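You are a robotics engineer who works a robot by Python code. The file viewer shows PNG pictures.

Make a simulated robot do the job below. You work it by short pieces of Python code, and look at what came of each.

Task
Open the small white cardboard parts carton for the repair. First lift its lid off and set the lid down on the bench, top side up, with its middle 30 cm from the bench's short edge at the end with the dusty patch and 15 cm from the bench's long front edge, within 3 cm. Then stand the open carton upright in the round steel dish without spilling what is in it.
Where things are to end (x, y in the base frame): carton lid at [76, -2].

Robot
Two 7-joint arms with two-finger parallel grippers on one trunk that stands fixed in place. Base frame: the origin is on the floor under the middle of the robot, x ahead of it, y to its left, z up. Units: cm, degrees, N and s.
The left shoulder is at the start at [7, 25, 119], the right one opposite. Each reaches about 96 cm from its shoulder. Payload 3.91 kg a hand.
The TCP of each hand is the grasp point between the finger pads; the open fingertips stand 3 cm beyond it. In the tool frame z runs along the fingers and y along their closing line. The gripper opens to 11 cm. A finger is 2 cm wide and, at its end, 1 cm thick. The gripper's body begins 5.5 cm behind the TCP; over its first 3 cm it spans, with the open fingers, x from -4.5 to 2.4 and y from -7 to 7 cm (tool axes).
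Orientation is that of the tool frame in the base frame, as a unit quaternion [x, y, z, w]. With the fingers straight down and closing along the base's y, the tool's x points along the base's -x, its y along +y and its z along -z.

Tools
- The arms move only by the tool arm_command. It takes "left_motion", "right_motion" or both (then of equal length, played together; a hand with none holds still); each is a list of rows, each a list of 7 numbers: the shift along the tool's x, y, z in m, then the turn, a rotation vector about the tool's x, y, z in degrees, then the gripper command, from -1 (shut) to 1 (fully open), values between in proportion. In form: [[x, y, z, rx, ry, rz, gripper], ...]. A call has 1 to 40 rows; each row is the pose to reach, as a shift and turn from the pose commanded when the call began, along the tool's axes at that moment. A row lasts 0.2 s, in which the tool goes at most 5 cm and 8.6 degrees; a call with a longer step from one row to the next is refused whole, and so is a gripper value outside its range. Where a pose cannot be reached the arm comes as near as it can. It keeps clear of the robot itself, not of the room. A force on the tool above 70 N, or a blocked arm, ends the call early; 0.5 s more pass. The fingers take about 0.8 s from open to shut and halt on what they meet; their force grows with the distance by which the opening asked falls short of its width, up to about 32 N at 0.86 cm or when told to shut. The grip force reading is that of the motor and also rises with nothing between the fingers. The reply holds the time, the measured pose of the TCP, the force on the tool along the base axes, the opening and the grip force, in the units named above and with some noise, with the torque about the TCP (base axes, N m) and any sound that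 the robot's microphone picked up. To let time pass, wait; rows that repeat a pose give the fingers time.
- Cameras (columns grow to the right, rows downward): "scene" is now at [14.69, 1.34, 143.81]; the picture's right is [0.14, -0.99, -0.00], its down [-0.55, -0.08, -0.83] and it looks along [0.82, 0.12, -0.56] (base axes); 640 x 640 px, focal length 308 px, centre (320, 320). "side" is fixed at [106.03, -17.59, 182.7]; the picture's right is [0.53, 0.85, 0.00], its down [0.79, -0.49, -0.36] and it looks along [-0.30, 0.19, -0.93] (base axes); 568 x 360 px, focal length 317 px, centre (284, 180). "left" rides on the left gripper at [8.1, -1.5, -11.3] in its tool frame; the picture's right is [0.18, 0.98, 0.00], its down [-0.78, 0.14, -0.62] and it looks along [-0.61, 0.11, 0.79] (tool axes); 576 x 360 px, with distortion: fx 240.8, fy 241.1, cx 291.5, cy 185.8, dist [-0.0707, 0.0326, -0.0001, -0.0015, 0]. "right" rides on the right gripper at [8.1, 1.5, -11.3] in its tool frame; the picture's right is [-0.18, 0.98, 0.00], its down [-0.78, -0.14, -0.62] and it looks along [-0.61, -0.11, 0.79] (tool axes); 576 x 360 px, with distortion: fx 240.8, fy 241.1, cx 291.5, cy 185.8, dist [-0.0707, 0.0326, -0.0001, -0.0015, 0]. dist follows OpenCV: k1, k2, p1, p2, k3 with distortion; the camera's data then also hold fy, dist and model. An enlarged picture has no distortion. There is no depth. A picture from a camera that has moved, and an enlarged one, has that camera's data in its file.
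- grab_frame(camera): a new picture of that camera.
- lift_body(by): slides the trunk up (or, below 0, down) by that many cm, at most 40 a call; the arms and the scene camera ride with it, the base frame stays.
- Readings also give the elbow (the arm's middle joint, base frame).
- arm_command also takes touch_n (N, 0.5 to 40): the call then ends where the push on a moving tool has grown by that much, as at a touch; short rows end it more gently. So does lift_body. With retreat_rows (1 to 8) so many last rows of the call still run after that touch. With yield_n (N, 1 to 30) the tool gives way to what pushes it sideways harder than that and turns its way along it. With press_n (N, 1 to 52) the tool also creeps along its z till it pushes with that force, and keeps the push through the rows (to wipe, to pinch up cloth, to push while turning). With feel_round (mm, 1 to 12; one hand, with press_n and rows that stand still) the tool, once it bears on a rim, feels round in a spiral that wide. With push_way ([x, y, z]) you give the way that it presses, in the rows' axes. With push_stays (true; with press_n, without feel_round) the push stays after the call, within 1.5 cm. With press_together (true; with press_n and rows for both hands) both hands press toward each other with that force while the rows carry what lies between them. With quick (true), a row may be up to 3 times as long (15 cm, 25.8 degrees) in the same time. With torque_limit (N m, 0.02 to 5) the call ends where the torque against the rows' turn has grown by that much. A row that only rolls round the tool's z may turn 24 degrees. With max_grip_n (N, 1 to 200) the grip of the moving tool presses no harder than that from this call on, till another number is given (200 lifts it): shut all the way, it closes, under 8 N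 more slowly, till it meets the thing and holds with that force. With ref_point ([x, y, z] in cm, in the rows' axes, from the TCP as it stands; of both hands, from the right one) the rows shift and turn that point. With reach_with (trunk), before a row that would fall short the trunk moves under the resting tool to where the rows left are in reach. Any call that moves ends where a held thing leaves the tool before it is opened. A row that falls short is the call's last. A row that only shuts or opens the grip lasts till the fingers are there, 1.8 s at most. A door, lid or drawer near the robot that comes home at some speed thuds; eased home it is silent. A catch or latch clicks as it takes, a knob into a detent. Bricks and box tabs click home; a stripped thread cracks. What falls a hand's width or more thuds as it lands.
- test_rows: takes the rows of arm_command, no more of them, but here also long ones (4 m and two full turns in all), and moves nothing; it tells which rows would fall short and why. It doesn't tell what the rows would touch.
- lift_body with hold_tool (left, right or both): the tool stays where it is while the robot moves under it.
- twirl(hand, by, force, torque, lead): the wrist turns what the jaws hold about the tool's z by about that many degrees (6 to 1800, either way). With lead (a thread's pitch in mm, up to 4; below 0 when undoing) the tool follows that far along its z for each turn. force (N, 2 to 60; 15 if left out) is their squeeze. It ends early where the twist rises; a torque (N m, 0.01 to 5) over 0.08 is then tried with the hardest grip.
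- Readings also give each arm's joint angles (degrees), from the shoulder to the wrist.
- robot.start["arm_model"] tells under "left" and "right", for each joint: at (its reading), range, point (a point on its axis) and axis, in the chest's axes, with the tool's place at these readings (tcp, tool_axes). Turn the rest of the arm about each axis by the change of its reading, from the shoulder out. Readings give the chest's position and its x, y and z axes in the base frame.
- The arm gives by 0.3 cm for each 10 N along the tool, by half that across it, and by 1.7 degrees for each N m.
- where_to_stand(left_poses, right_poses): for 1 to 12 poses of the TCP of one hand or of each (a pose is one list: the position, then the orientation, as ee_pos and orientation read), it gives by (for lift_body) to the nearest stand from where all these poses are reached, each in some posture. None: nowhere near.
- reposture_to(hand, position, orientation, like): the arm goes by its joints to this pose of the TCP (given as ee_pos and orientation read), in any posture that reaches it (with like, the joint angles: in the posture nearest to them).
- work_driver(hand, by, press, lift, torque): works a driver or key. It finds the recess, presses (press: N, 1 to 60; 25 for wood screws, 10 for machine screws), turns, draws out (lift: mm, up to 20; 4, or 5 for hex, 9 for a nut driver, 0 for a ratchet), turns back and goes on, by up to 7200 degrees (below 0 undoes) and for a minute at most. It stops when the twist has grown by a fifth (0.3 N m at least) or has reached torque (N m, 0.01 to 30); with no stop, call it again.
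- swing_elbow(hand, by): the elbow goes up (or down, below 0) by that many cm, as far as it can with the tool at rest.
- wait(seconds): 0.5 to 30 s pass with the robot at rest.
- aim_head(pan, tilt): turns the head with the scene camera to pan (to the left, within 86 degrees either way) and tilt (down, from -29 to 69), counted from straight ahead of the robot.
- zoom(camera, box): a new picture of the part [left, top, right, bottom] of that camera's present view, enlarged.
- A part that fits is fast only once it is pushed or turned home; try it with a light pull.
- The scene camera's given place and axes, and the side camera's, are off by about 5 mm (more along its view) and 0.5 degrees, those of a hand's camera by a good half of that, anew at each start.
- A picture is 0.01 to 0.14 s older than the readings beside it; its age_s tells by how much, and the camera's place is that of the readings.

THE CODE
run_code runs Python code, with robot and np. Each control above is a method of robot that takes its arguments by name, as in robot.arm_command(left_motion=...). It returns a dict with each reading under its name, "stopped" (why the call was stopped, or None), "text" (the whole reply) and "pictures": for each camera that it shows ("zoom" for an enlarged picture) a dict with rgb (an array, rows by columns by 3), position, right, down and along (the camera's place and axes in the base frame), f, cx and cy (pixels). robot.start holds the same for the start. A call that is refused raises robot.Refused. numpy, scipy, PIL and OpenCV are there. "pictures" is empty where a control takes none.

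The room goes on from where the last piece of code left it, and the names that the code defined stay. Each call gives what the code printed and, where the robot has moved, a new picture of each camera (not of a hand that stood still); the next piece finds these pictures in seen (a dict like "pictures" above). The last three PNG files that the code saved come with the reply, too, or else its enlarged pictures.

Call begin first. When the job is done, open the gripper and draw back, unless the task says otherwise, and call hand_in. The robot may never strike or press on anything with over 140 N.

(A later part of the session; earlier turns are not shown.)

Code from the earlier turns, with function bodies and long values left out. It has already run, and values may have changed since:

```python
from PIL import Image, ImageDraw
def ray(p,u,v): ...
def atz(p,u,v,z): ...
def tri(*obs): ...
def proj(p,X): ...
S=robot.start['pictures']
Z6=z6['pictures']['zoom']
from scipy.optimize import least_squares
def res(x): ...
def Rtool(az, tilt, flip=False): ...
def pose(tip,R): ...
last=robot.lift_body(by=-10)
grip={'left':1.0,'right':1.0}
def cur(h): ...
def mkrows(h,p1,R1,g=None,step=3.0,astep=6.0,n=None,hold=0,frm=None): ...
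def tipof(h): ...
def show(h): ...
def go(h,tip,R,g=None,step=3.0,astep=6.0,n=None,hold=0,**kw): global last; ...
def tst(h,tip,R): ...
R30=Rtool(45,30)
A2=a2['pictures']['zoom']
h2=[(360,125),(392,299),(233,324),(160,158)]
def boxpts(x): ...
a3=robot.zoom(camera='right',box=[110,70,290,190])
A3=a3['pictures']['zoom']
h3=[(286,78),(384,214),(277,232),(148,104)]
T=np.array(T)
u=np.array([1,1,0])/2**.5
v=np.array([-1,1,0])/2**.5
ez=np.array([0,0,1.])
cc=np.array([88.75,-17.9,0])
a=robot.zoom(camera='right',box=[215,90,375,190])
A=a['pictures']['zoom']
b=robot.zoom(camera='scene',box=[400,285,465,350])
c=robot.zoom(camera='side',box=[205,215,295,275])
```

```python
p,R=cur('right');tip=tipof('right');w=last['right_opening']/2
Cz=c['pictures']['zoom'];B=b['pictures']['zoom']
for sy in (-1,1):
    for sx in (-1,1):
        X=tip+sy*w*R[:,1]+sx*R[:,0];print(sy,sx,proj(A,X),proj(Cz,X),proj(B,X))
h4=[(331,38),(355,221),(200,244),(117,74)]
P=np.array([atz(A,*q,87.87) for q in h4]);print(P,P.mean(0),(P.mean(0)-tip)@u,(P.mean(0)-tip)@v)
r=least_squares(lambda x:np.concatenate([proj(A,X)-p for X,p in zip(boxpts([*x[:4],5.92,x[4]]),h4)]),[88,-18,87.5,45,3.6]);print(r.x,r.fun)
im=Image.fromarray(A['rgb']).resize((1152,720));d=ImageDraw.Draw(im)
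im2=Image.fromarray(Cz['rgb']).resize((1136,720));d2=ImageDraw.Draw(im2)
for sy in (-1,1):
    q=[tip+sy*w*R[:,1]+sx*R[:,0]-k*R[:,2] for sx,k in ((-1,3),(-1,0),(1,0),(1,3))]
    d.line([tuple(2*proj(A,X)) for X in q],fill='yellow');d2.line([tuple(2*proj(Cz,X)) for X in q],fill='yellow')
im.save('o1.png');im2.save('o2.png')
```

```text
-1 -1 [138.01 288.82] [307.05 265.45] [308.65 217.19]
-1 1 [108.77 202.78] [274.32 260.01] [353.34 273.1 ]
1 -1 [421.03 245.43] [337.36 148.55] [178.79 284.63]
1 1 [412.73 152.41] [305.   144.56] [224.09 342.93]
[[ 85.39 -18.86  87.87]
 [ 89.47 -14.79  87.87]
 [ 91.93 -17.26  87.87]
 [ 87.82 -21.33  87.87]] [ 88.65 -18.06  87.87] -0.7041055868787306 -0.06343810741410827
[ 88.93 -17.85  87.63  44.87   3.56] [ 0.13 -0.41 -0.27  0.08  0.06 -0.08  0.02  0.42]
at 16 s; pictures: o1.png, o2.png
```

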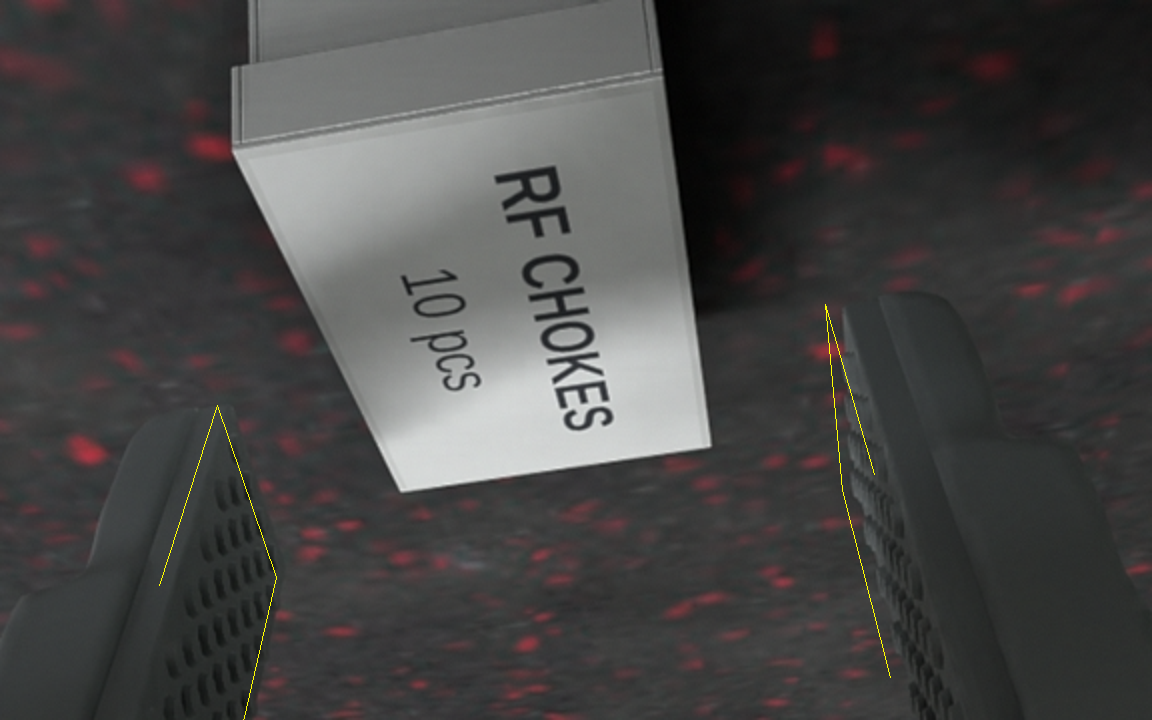

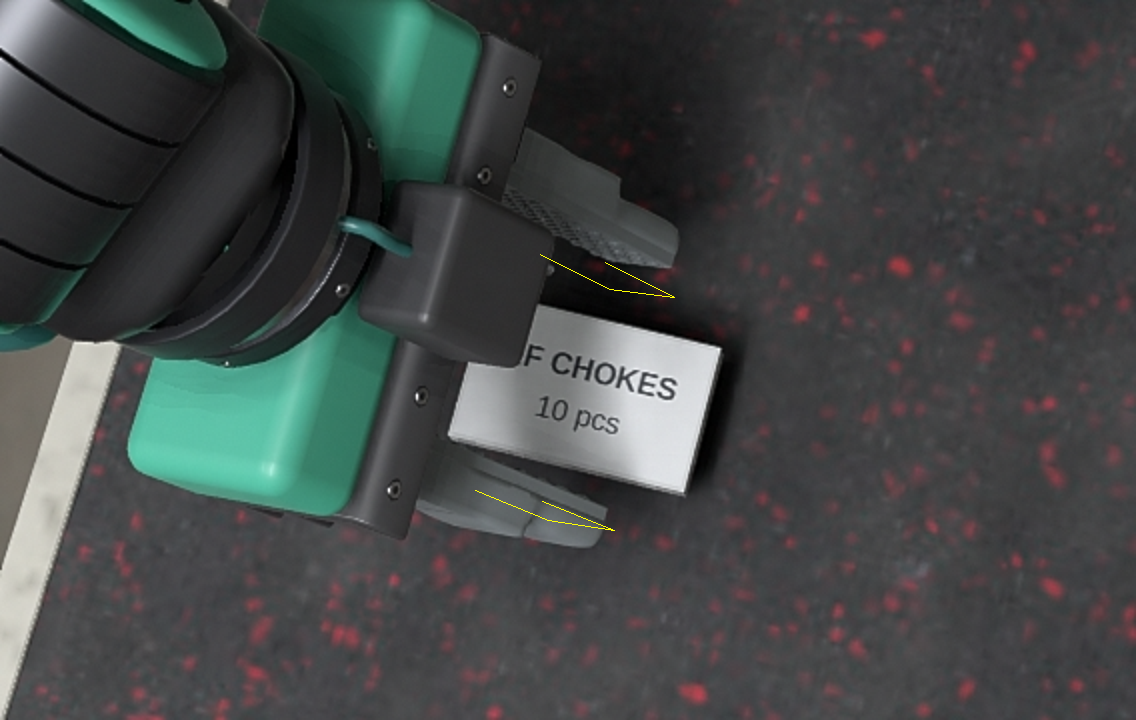

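```python
cc=np.array([88.76,-18.17,0])
tg=cc+0.5*u+87.45*ez
go('right',tg+0.6*ez,R30,step=0.5,hold=1)
go('right',tg,R30,step=0.3,hold=2,g=-0.15)
def setgrip(h,g,n=3,**kw):
    global last
    grip[h]=g
    last=robot.arm_command(**{h+'_motion':[[0,0,0,0,0,0,g]]*n},**kw);show(h)
def look(hb=[215,70,375,190],sb=None,db=None):
    global A,B,Cz
    A=robot.zoom(camera='right',box=hb)['pictures']['zoom']
    t=tipof('right')
    q=proj(robot.grab_frame(camera='scene')['pictures']['scene'],t)
    B=robot.zoom(camera='scene',box=sb or [int(q[0]-32),int(q[1]-32),int(q[0]+33),int(q[1]+33)])['pictures']['zoom']
    q=proj(S['side'],t)
    Cz=robot.zoom(camera='side',box=db or [int(q[0]-45),int(q[1]-30),int(q[0]+45),int(q[1]+30)])['pictures']['zoom']
look()
```

```text
right tip [ 89.17 -17.78  88.24] z [ 0.35  0.35 -0.87] y [-0.71  0.71  0.  ] F [-0.5, -0.4, -0.3] open 5.75 gf 0.1 stop None elbow [45.11, -34.8, 103.71] chest [0.53, 0.16, 109.64]
right tip [ 89.02 -17.85  87.34] z [ 0.35  0.35 -0.87] y [-0.71  0.71 -0.  ] F [-0.2, 0.8, 0.9] open 4.68 gf 0.0 stop None elbow [45.24, -35.51, 103.44] chest [0.5, 0.1, 109.22]
at 18 s; pictures: scene, right, side, 050_zoom.png, 052_zoom.png, 053_zoom.png
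```

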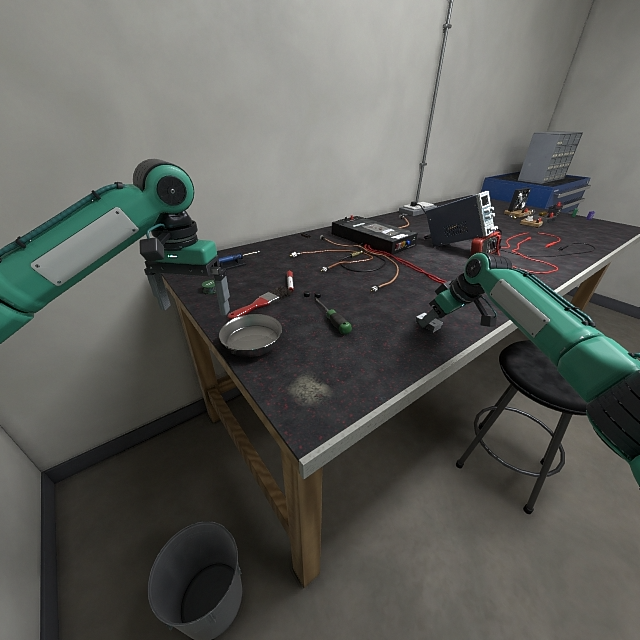

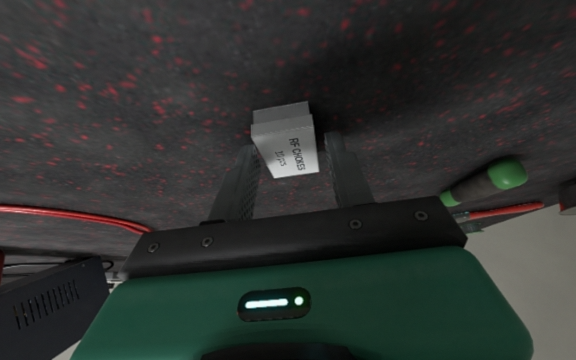

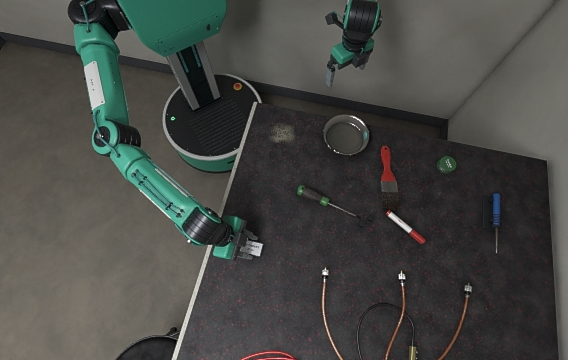

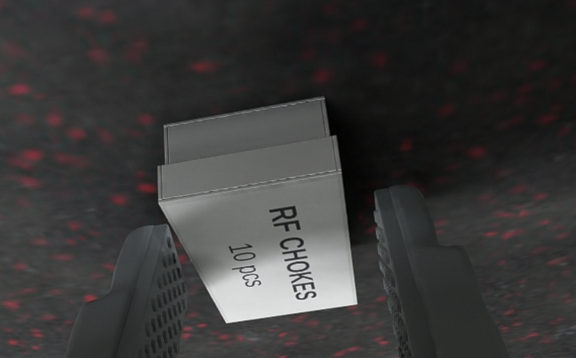

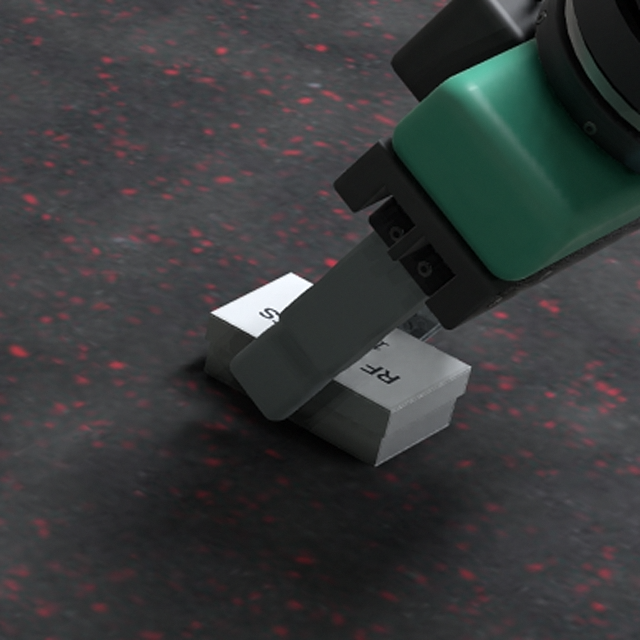

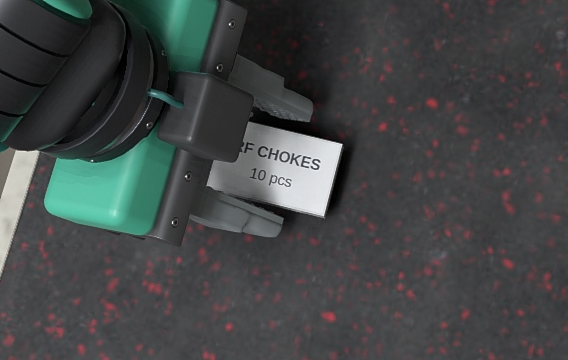

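```python
setgrip('right',-1,n=6,max_grip_n=3)
t0=tipof('right')
go('right',t0+0.6*ez,R30,step=0.15,hold=2)
look()
```

```text
right tip [ 89.18 -17.71  87.42] z [ 0.35  0.35 -0.87] y [-0.7   0.71 -0.  ] F [0.5, 0.3, 0.4] open 3.6 gf 3.1 stop None elbow [45.09, -35.3, 103.4] chest [0.5, 0.12, 109.22]
right tip [ 89.08 -17.84  88.04] z [ 0.35  0.35 -0.87] y [-0.7   0.71 -0.  ] F [-0.3, -0.1, 0.7] open 3.6 gf 3.9 stop None elbow [45.08, -35.65, 103.5] chest [0.51, 0.12, 109.22]
at 22 s; pictures: scene, right, side, 057_zoom.png, 059_zoom.png, 060_zoom.png
```

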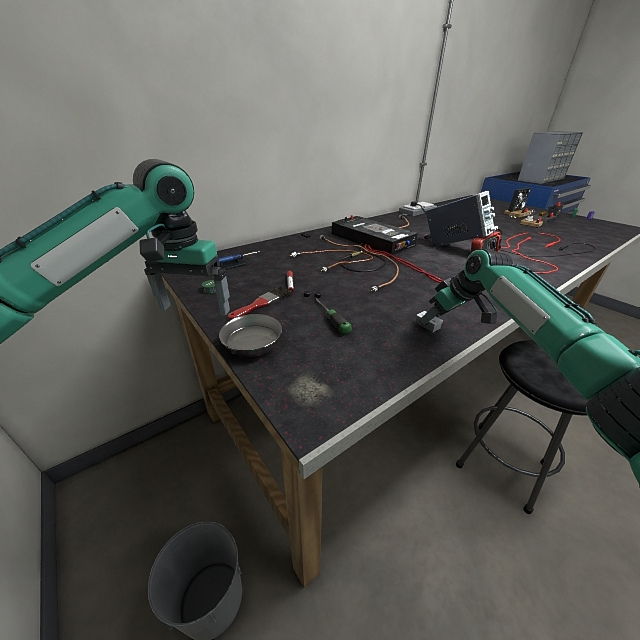

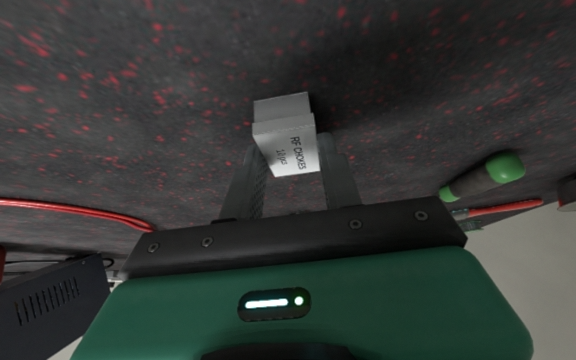

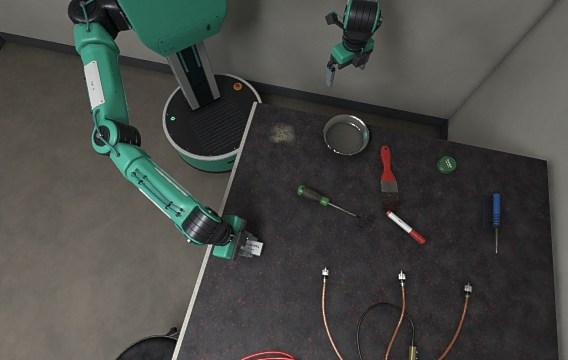

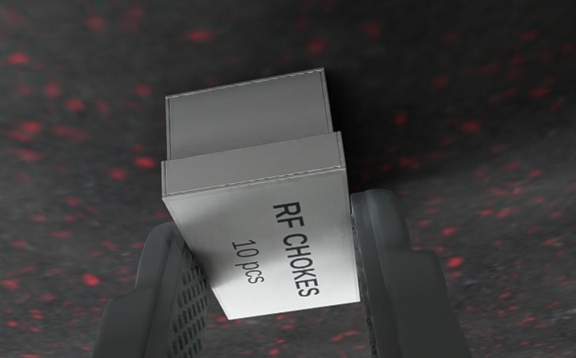

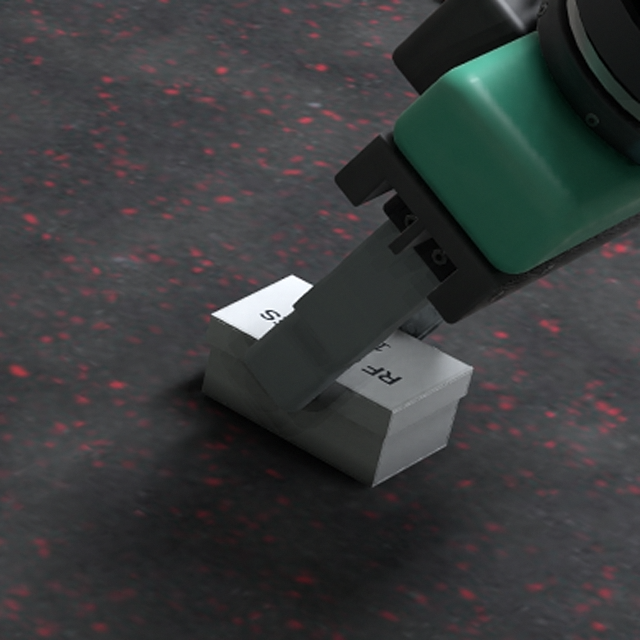

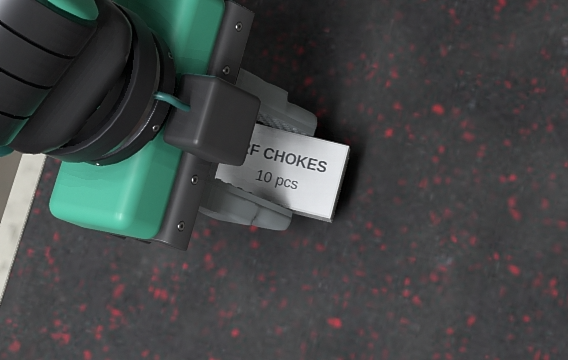

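```python
go('right',t0+1.6*ez,R30,step=0.2,hold=1)
go('right',t0+4.5*ez,R30,step=0.6,hold=2)
look(hb=[195,20,395,190])
```

```text
right tip [ 89.36 -17.77  88.95] z [ 0.35  0.36 -0.87] y [-0.71  0.71  0.01] F [0.2, -0.9, 0.8] open 3.6 gf 3.8 stop None elbow [45.49, -35.08, 103.98] chest [0.5, 0.12, 109.22]
right tip [ 88.84 -17.65  91.84] z [ 0.35  0.36 -0.86] y [-0.71  0.7   0.  ] F [0.7, 0.1, 1.3] open 3.6 gf 3.8 stop None elbow [45.44, -35.31, 105.49] chest [0.51, 0.13, 109.22]
at 25 s; pictures: scene, right, side, 064_zoom.png, 066_zoom.png, 067_zoom.png
```

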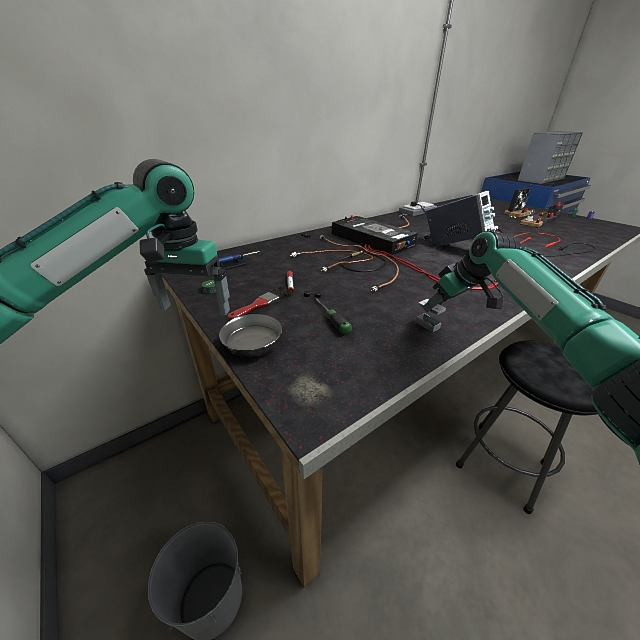

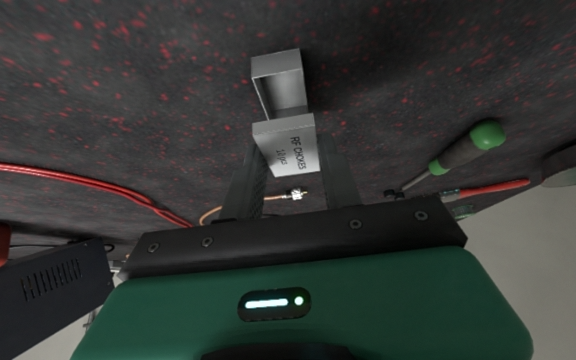

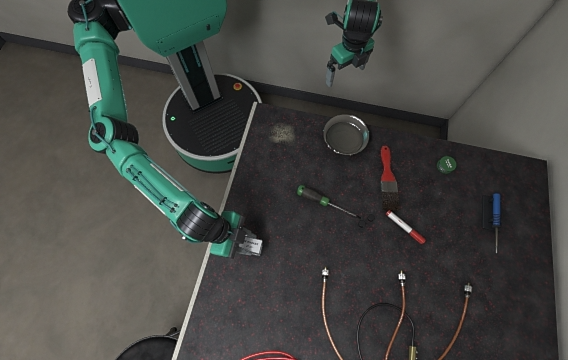

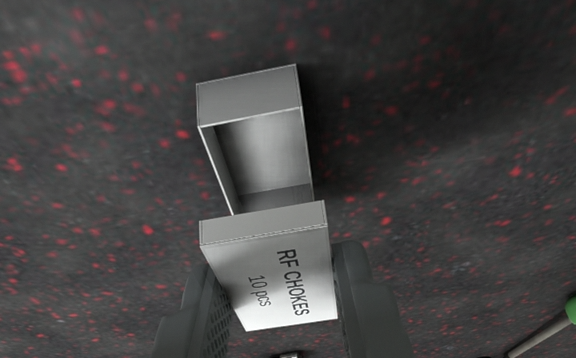

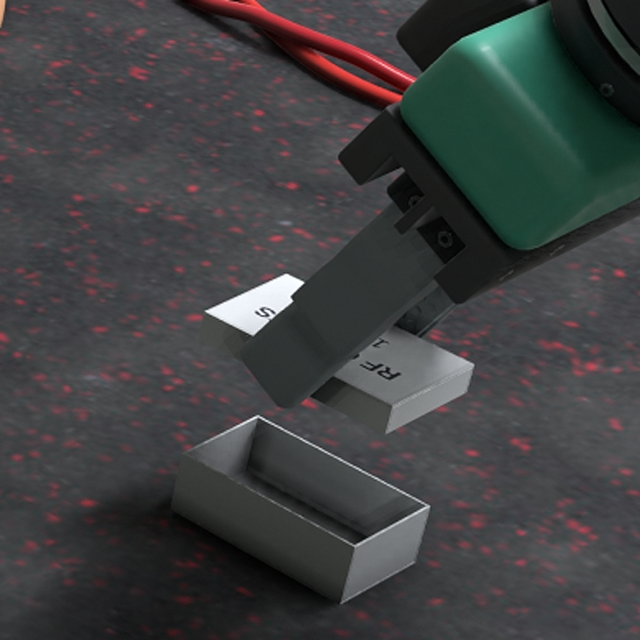

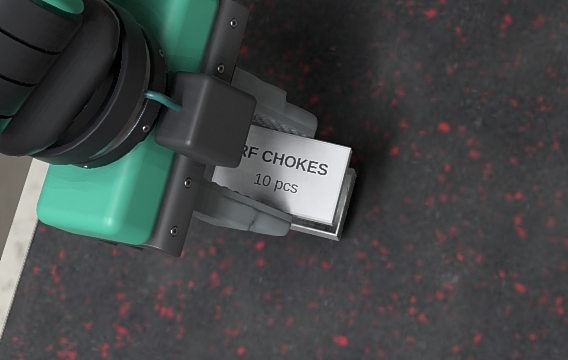

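```python
print('screwdriver end',tri((Z6,190,310),(S['side'],301.5,190)))
lt=np.array([76,-2,0])+0.5*u
go('right',lt+91.8*ez,R30,step=1.5,hold=2)
look(hb=[170,20,470,210])
Cb=robot.zoom(camera='side',box=[226,230,280,266])['pictures']['zoom']
```

```text
screwdriver end (array([80.69,  4.49, 87.19]), [0.22, 0.22])
right tip [76.44 -1.65 91.93] z [ 0.35  0.36 -0.86] y [-0.71  0.7   0.  ] F [0.4, 1.1, -0.2] open 3.6 gf 3.4 stop None elbow [44.26, -36.62, 102.23] chest [0.55, 0.14, 109.31]
at 28 s; pictures: scene, right, side, 072_zoom.png, 073_zoom.png, 074_zoom.png
```

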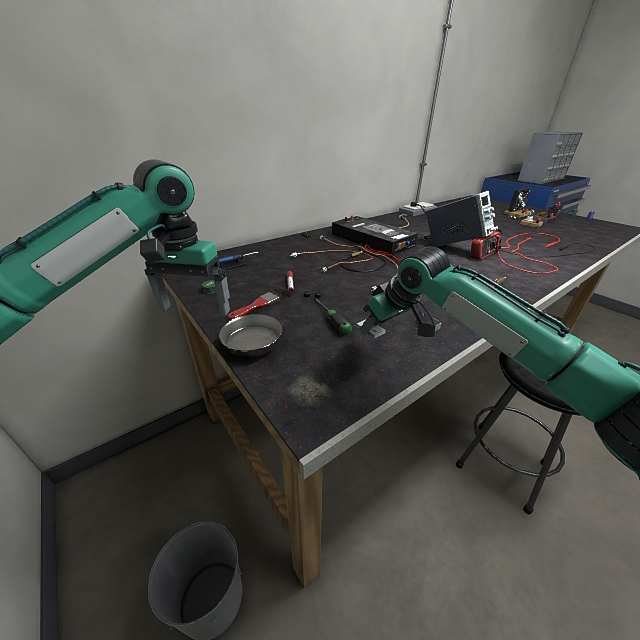

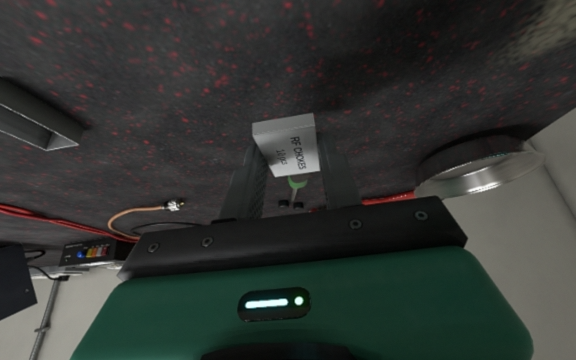

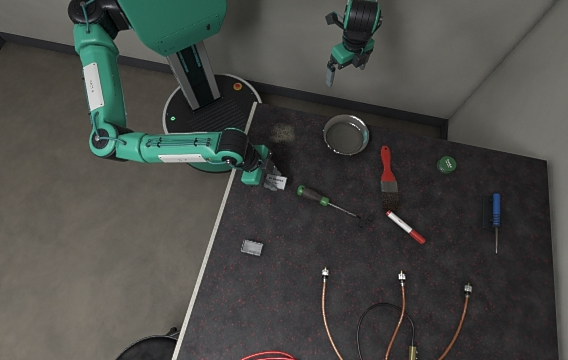

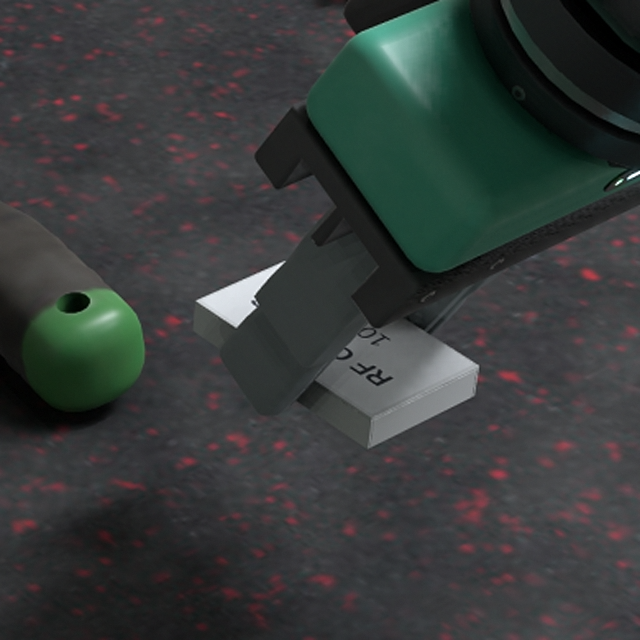

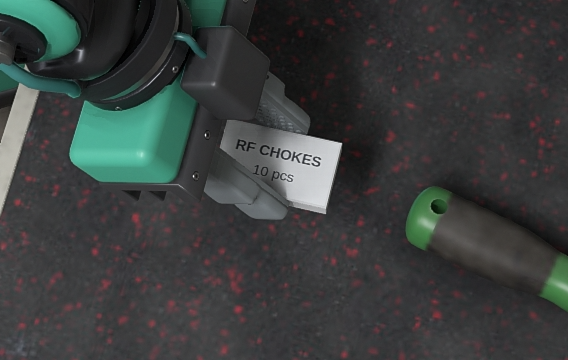

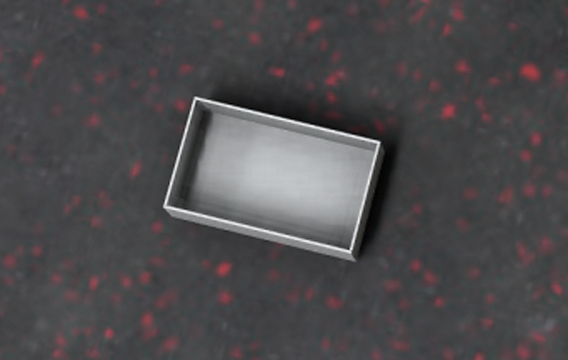

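```python
go('right',lt+87.5*ez,R30,step=1,hold=2)
go('right',lt+86.45*ez,R30,step=0.1,touch_n=2,hold=1)
look()
```

```text
right tip [76.48 -1.75 87.43] z [ 0.36  0.34 -0.87] y [-0.7   0.71 -0.01] F [-1.1, 0.3, 0.2] open 3.6 gf 3.7 stop None elbow [44.11, -36.65, 100.34] chest [0.53, 0.08, 109.86]
right tip [76.29 -1.38 86.57] z [ 0.35  0.35 -0.87] y [-0.7   0.71  0.  ] F [-0.2, -0.9, 0.4] open 3.6 gf 2.9 stop None elbow [43.93, -36.96, 99.59] chest [0.54, 0.08, 109.86]
at 32 s; pictures: scene, right, side, 078_zoom.png, 080_zoom.png, 081_zoom.png
```

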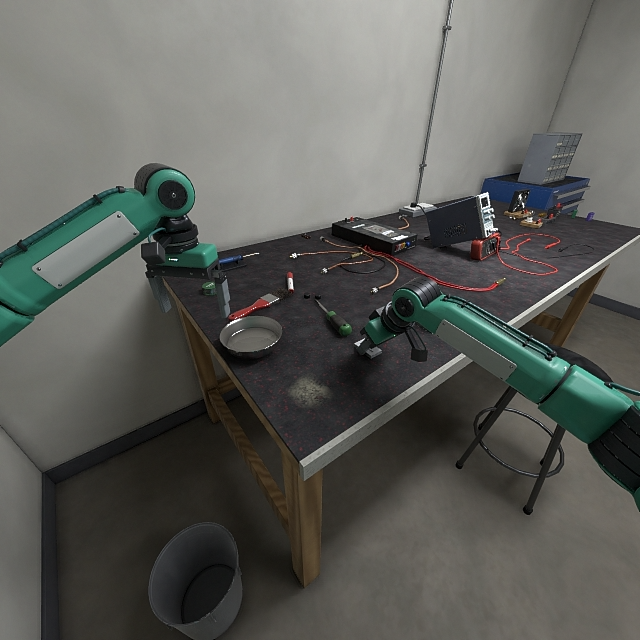

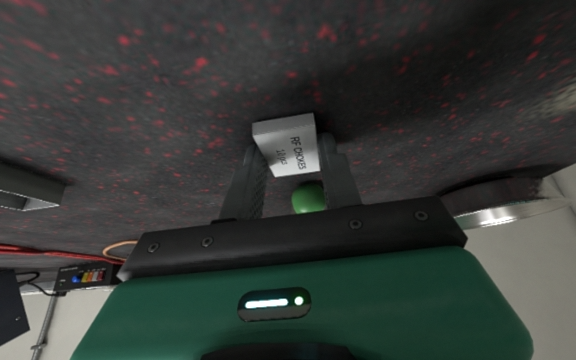

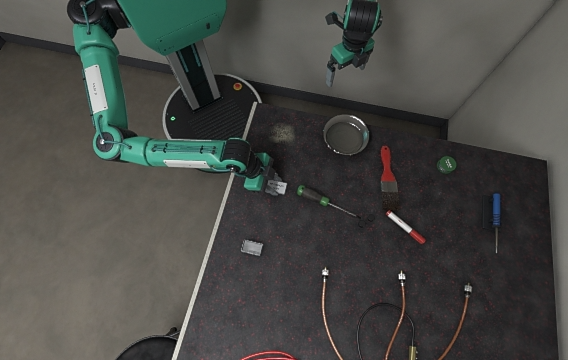

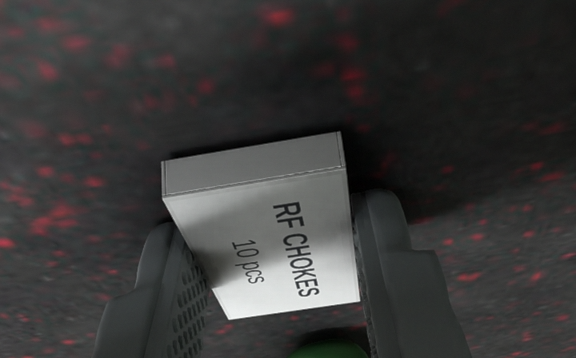

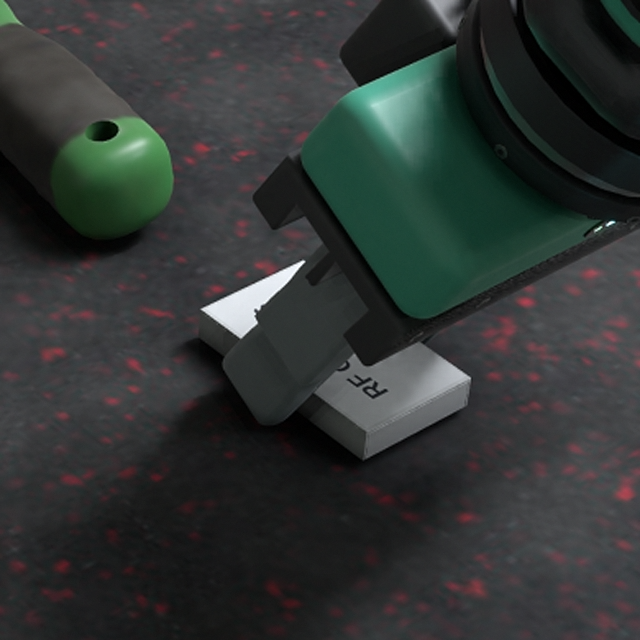

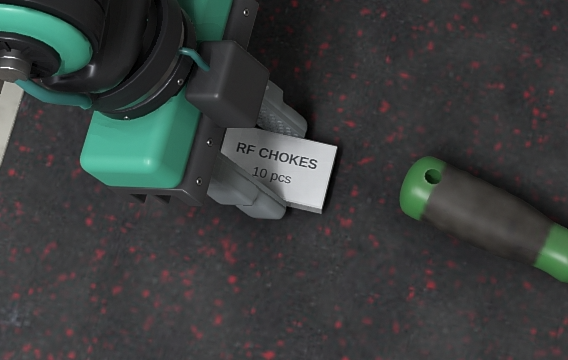

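```python
t=tipof('right')
go('right',[t[0],t[1],86.3],R30,step=0.06,touch_n=2,hold=1)
setgrip('right',0.0,n=4)
t=tipof('right')
go('right',t+5.5*ez,R30,step=1,hold=1)
look(hb=[195,20,395,190])
```

```text
right tip [76.29 -1.59 86.46] z [ 0.35  0.35 -0.87] y [-0.7   0.71  0.  ] F [-0.1, -0.1, -0.1] open 3.6 gf 2.9 stop stopped in row 2 (right hand): the force on the tool changed by as much as was asked; the commanded pose now lies on the row's line, as far along as the tool got elbow [43.93, -36.96, 99.59] chest [0.53, 0.08, 109.86]
right tip [76.23 -1.57 86.52] z [ 0.35  0.35 -0.87] y [-0.71  0.7  -0.  ] F [-0.6, 0.0, 0.5] open 5.49 gf 0.1 stop None elbow [43.93, -36.96, 99.59] chest [0.54, 0.07, 109.86]
right tip [76.12 -1.56 91.96] z [ 0.36  0.35 -0.86] y [-0.7   0.71 -0.  ] F [0.1, -0.6, 0.0] open 5.49 gf 0.0 stop None elbow [44.67, -37.06, 102.29] chest [0.55, 0.08, 109.86]
at 36 s; pictures: scene, right, side, 086_zoom.png, 088_zoom.png, 089_zoom.png
```

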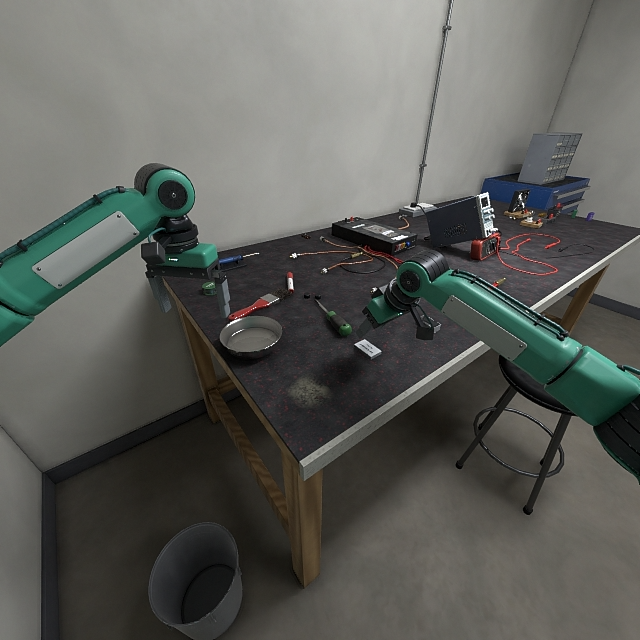

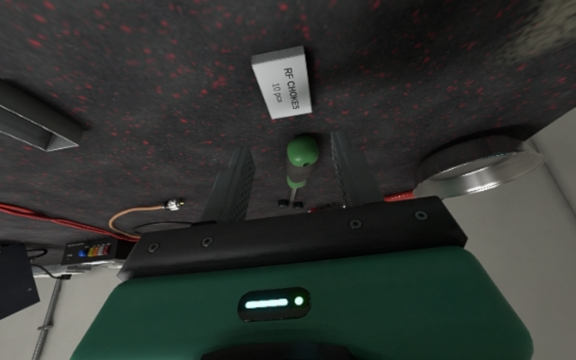

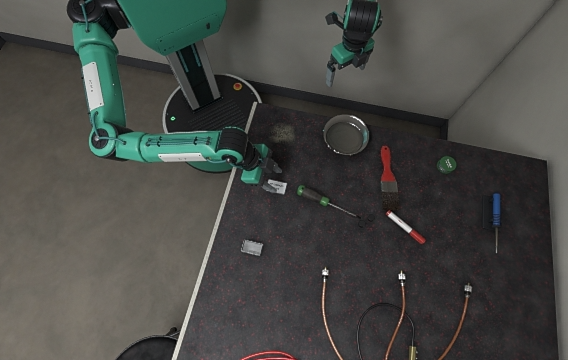

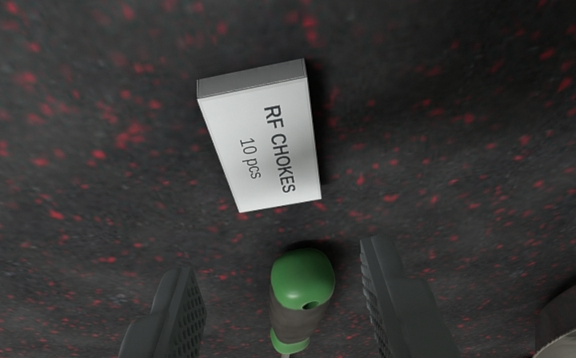

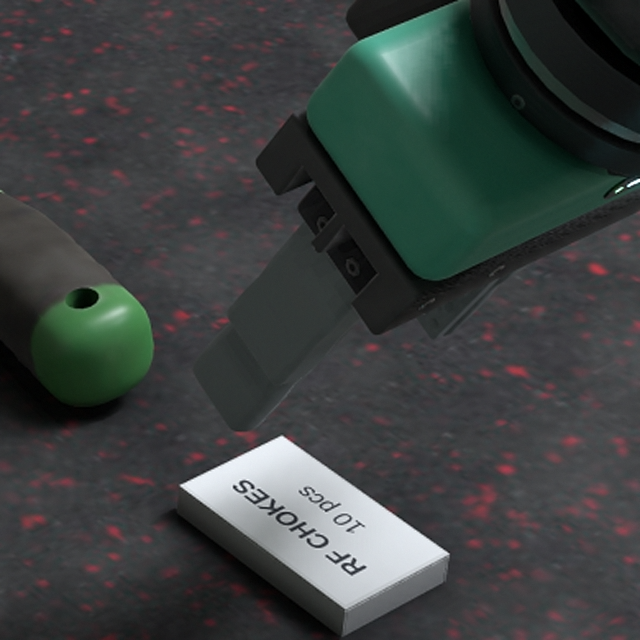

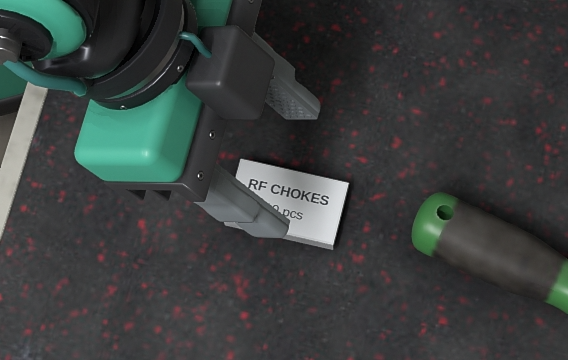

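```python
P=np.array([atz(A,*q,86.8) for q in [(307,77),(321,199),(239,212),(197,98)]]);print('lid',P.mean(0))
L1=robot.zoom(camera='left',box=[170,110,330,225])['pictures']['zoom']
Rl=Rtool(0,4)
tst('left',[57,48,108],Rl)
go('left',[57,48,108],Rl,hold=1)
print(proj(robot.grab_frame(camera='left')['pictures']['left'],[73.4,27,89]))
R=R30
for tt in ([73.7,27.3,95],[73.7,27.3,87]):
    tst('right',tt,R30)
```

```text
lid [75.98 -1.65 86.8 ]
every row is in reach
left tip [ 56.98  47.78 108.25] z [ 0.07  0.   -1.  ] y [-0.  1.  0.] F [0.7, -0.4, 0.2] open 10.98 gf 0.0 stop None elbow [24.04, 60.58, 114.39] chest [0.45, 0.12, 109.64]
[150.93 150.2 ]
every row is in reach
every row is in reach
at 38 s; pictures: scene, left, side, 091_zoom.png
```

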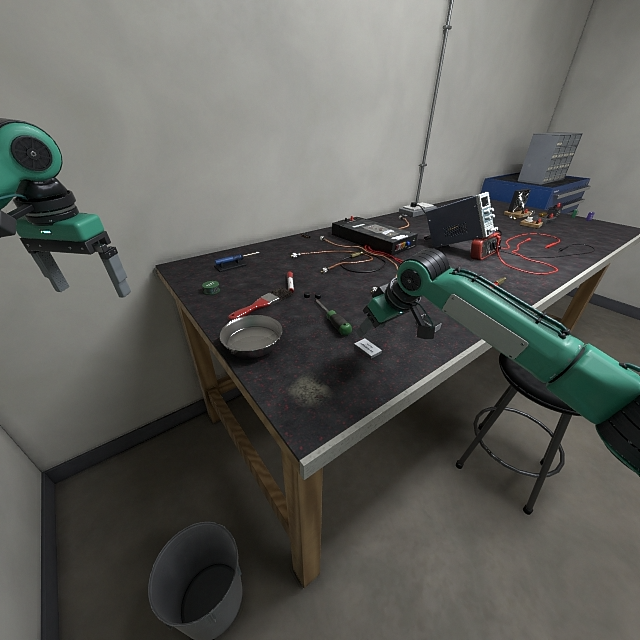

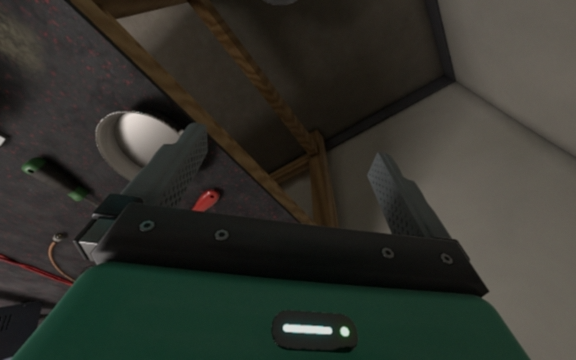

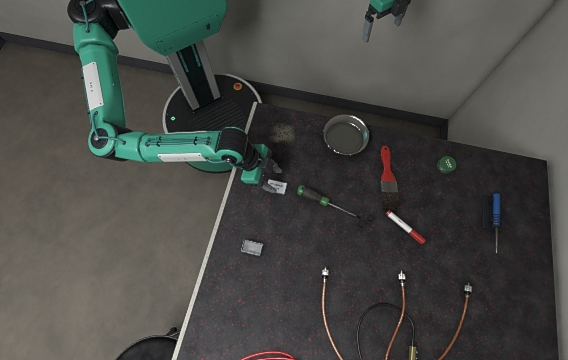

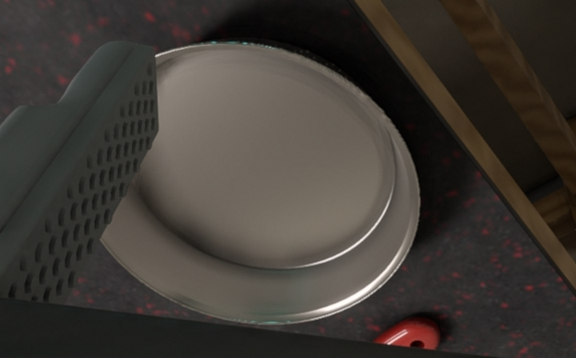

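```python
pl=[(157,54),(230,42),(300,56),(370,95),(410,150),(420,205),(400,268),(340,311),(270,324),(190,308),(103,241)]
for z in (89.5,90,90.5):
    r=least_squares(lambda x:[np.linalg.norm(atz(L1,*p,z)[:2]-x[:2])-x[2] for p in pl],[73,27,7.5]);print(z,r.x,np.abs(r.fun).max())
go('right',cc+0.4*u+92*ez,R30,step=2,hold=1)
go('right',cc+0.4*u+89.3*ez,R30,step=1,hold=2)
look()
```

```text
89.5 [74.1  26.91  7.77] 0.06715314159262498
90 [73.73 26.99  7.63] 0.06593967680028978
90.5 [73.35 27.06  7.49] 0.06472621228333786
right tip [ 89.2  -17.78  91.74] z [ 0.35  0.36 -0.87] y [-0.71  0.71  0.01] F [0.8, 0.3, 0.1] open 5.49 gf 0.1 stop None elbow [45.42, -34.97, 105.61] chest [0.53, 0.12, 110.07]
right tip [ 89.04 -17.94  89.37] z [ 0.35  0.36 -0.87] y [-0.71  0.71  0.01] F [0.8, 0.0, -0.5] open 5.49 gf 0.0 stop None elbow [45.17, -35.42, 104.24] chest [0.53, 0.13, 110.07]
at 42 s; pictures: scene, right, side, 100_zoom.png, 102_zoom.png, 103_zoom.png
```

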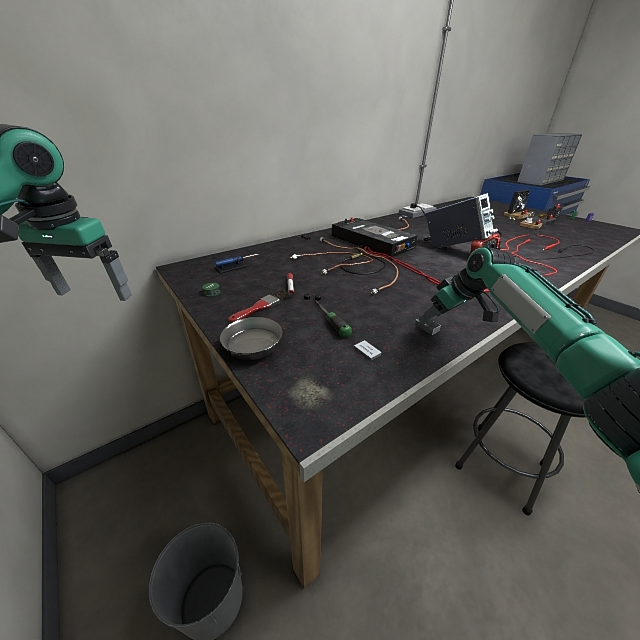

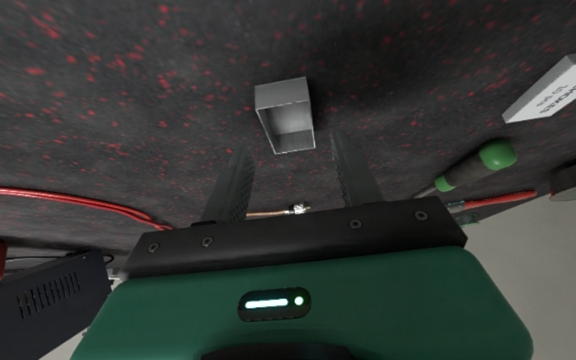

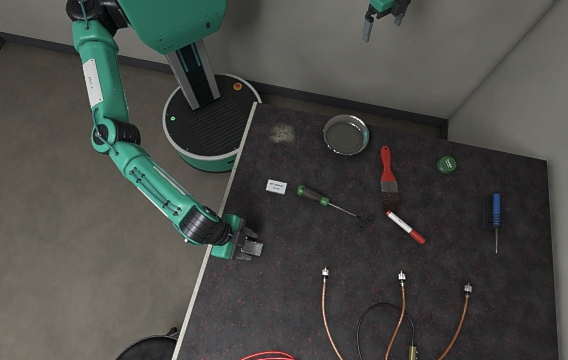

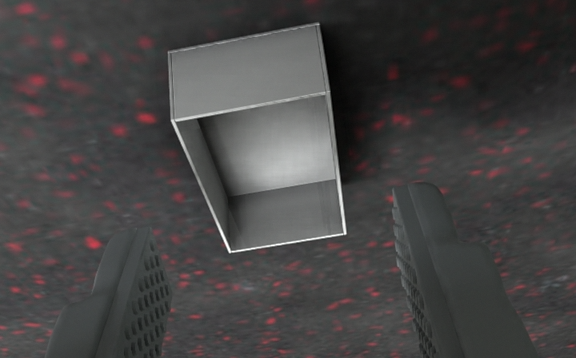

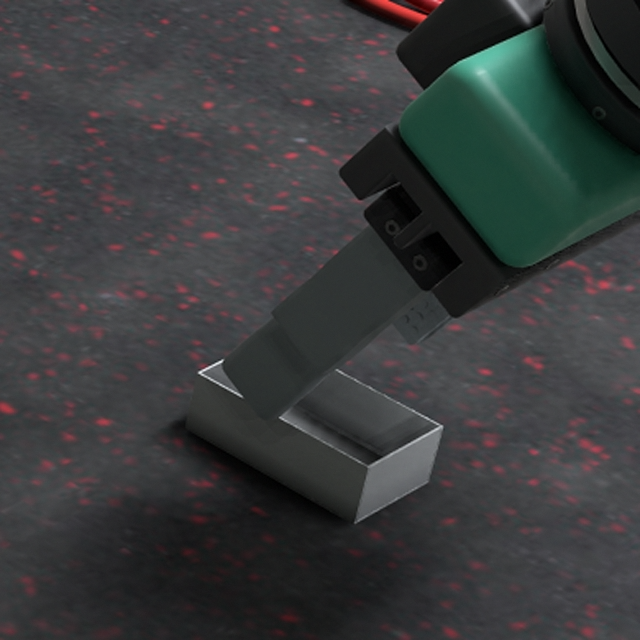

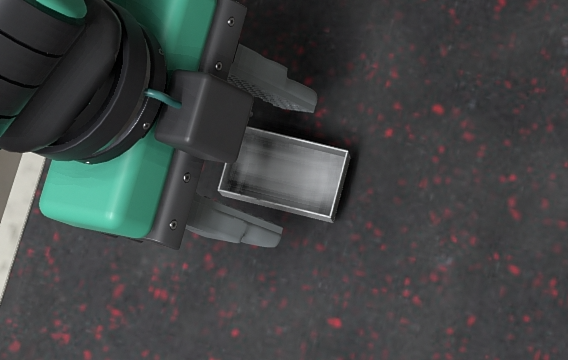

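```python
P=np.array([atz(A,*q,87.8) for q in [(329,91),(346,234),(230,253),(171,120)]]);cb=P.mean(0)-0.15*v;print(P,cb)
cb[2]=0
tg=cb+0.55*u+86.9*ez
go('right',tg+1.2*ez,R30,step=0.6,hold=1)
go('right',tg,R30,step=0.3,hold=2,g=-0.15)
setgrip('right',-1,n=6,max_grip_n=3)
t1=tipof('right')
go('right',t1+1.5*ez,R30,step=0.3,hold=2)
look()
```

```text
[[ 85.8  -18.63  87.8 ]
 [ 89.78 -14.67  87.8 ]
 [ 92.08 -16.96  87.8 ]
 [ 88.11 -20.94  87.8 ]] [ 89.05 -17.91  87.8 ]
right tip [ 89.62 -17.53  88.05] z [ 0.35  0.35 -0.87] y [-0.71  0.7  -0.01] F [0.2, 0.0, -0.5] open 5.49 gf 0.0 stop None elbow [45.4, -34.08, 104.08] chest [0.53, 0.12, 110.07]
right tip [ 89.37 -17.47  86.91] z [ 0.35  0.36 -0.87] y [-0.71  0.7   0.  ] F [0.2, -0.5, 0.5] open 4.54 gf 0.1 stop None elbow [45.23, -34.28, 103.4] chest [0.53, 0.13, 110.07]
right tip [ 89.38 -17.51  86.93] z [ 0.35  0.36 -0.86] y [-0.71  0.71  0.  ] F [0.3, 0.4, -0.3] open 3.32 gf 4.0 stop None elbow [45.23, -34.28, 103.4] chest [0.53, 0.13, 110.07]
right tip [ 89.35 -17.54  88.43] z [ 0.35  0.35 -0.87] y [-0.71  0.71 -0.  ] F [-0.2, 0.2, -0.1] open 3.31 gf 4.1 stop None elbow [45.3, -34.18, 104.25] chest [0.52, 0.12, 110.07]
at 49 s; pictures: scene, right, side, 109_zoom.png, 111_zoom.png, 112_zoom.png
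```

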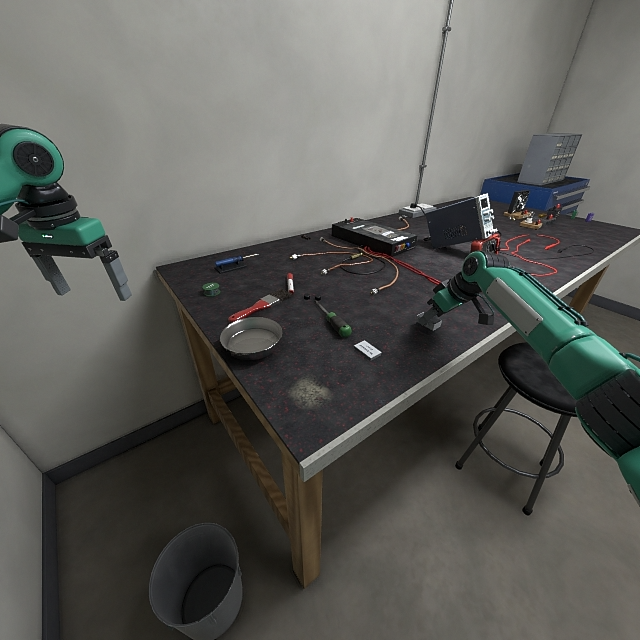

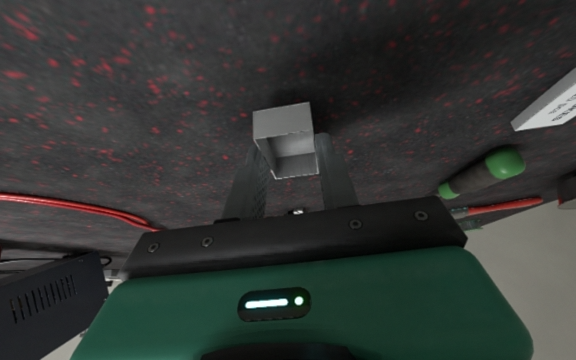

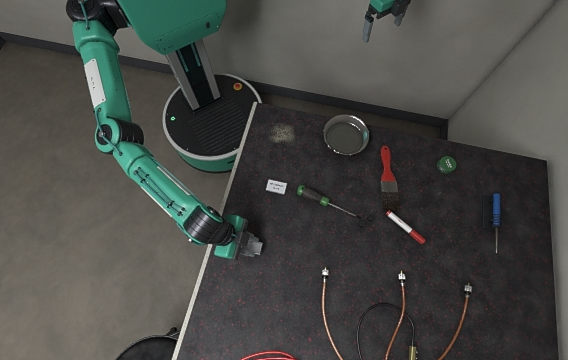

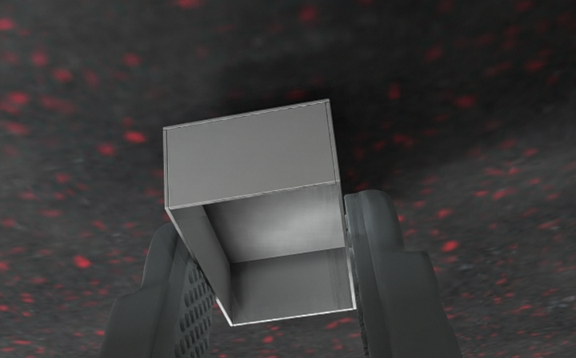

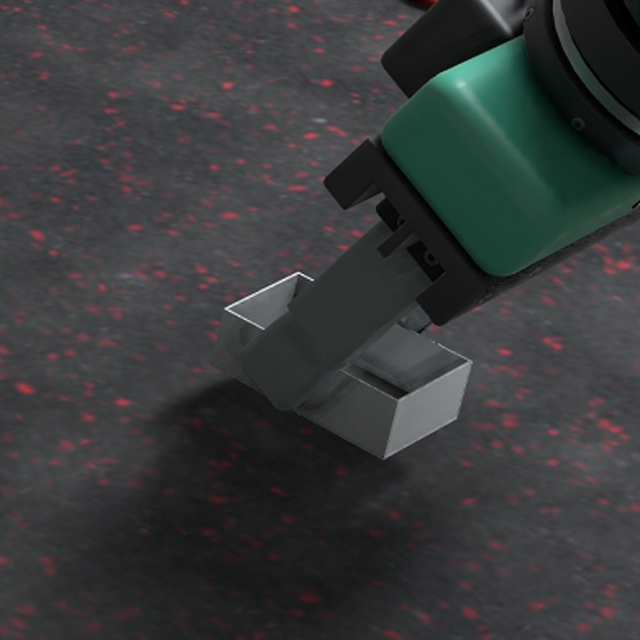

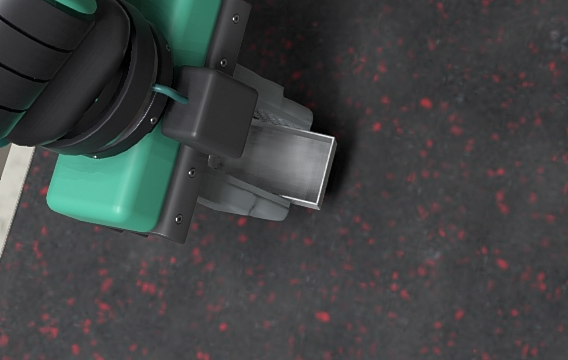

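```python
dc=np.array([73.5,27.0,0]);dt=dc+0.55*u
go('right',[88,-16.5,95],R30,step=1,hold=1)
tst('right',dt+95*ez,R30)
go('right',dt+95*ez,R30,step=1.5,hold=3)
print(last['right_joint angles'])
look(hb=[150,0,430,200],sb=[200,270,300,370],db=[295,100,395,166])
```

```text
right tip [ 87.85 -16.43  95.05] z [ 0.35  0.35 -0.87] y [-0.7   0.71  0.  ] F [0.5, -1.2, 0.7] open 3.31 gf 3.3 stop None elbow [45.26, -36.18, 107.06] chest [0.57, 0.04, 109.95]
every row is in reach
right tip [73.7  27.55 94.84] z [ 0.36  0.35 -0.86] y [-0.71  0.7  -0.  ] F [-0.2, 0.2, 0.6] open 3.31 gf 4.5 stop None elbow [44.31, -10.36, 107.66] chest [0.51, 0.19, 109.85]
[85.8, -18.8, -70.0, 41.4, 64.1, -71.1, 13.1]
at 58 s; pictures: scene, right, side, 117_zoom.png, 119_zoom.png, 120_zoom.png
```

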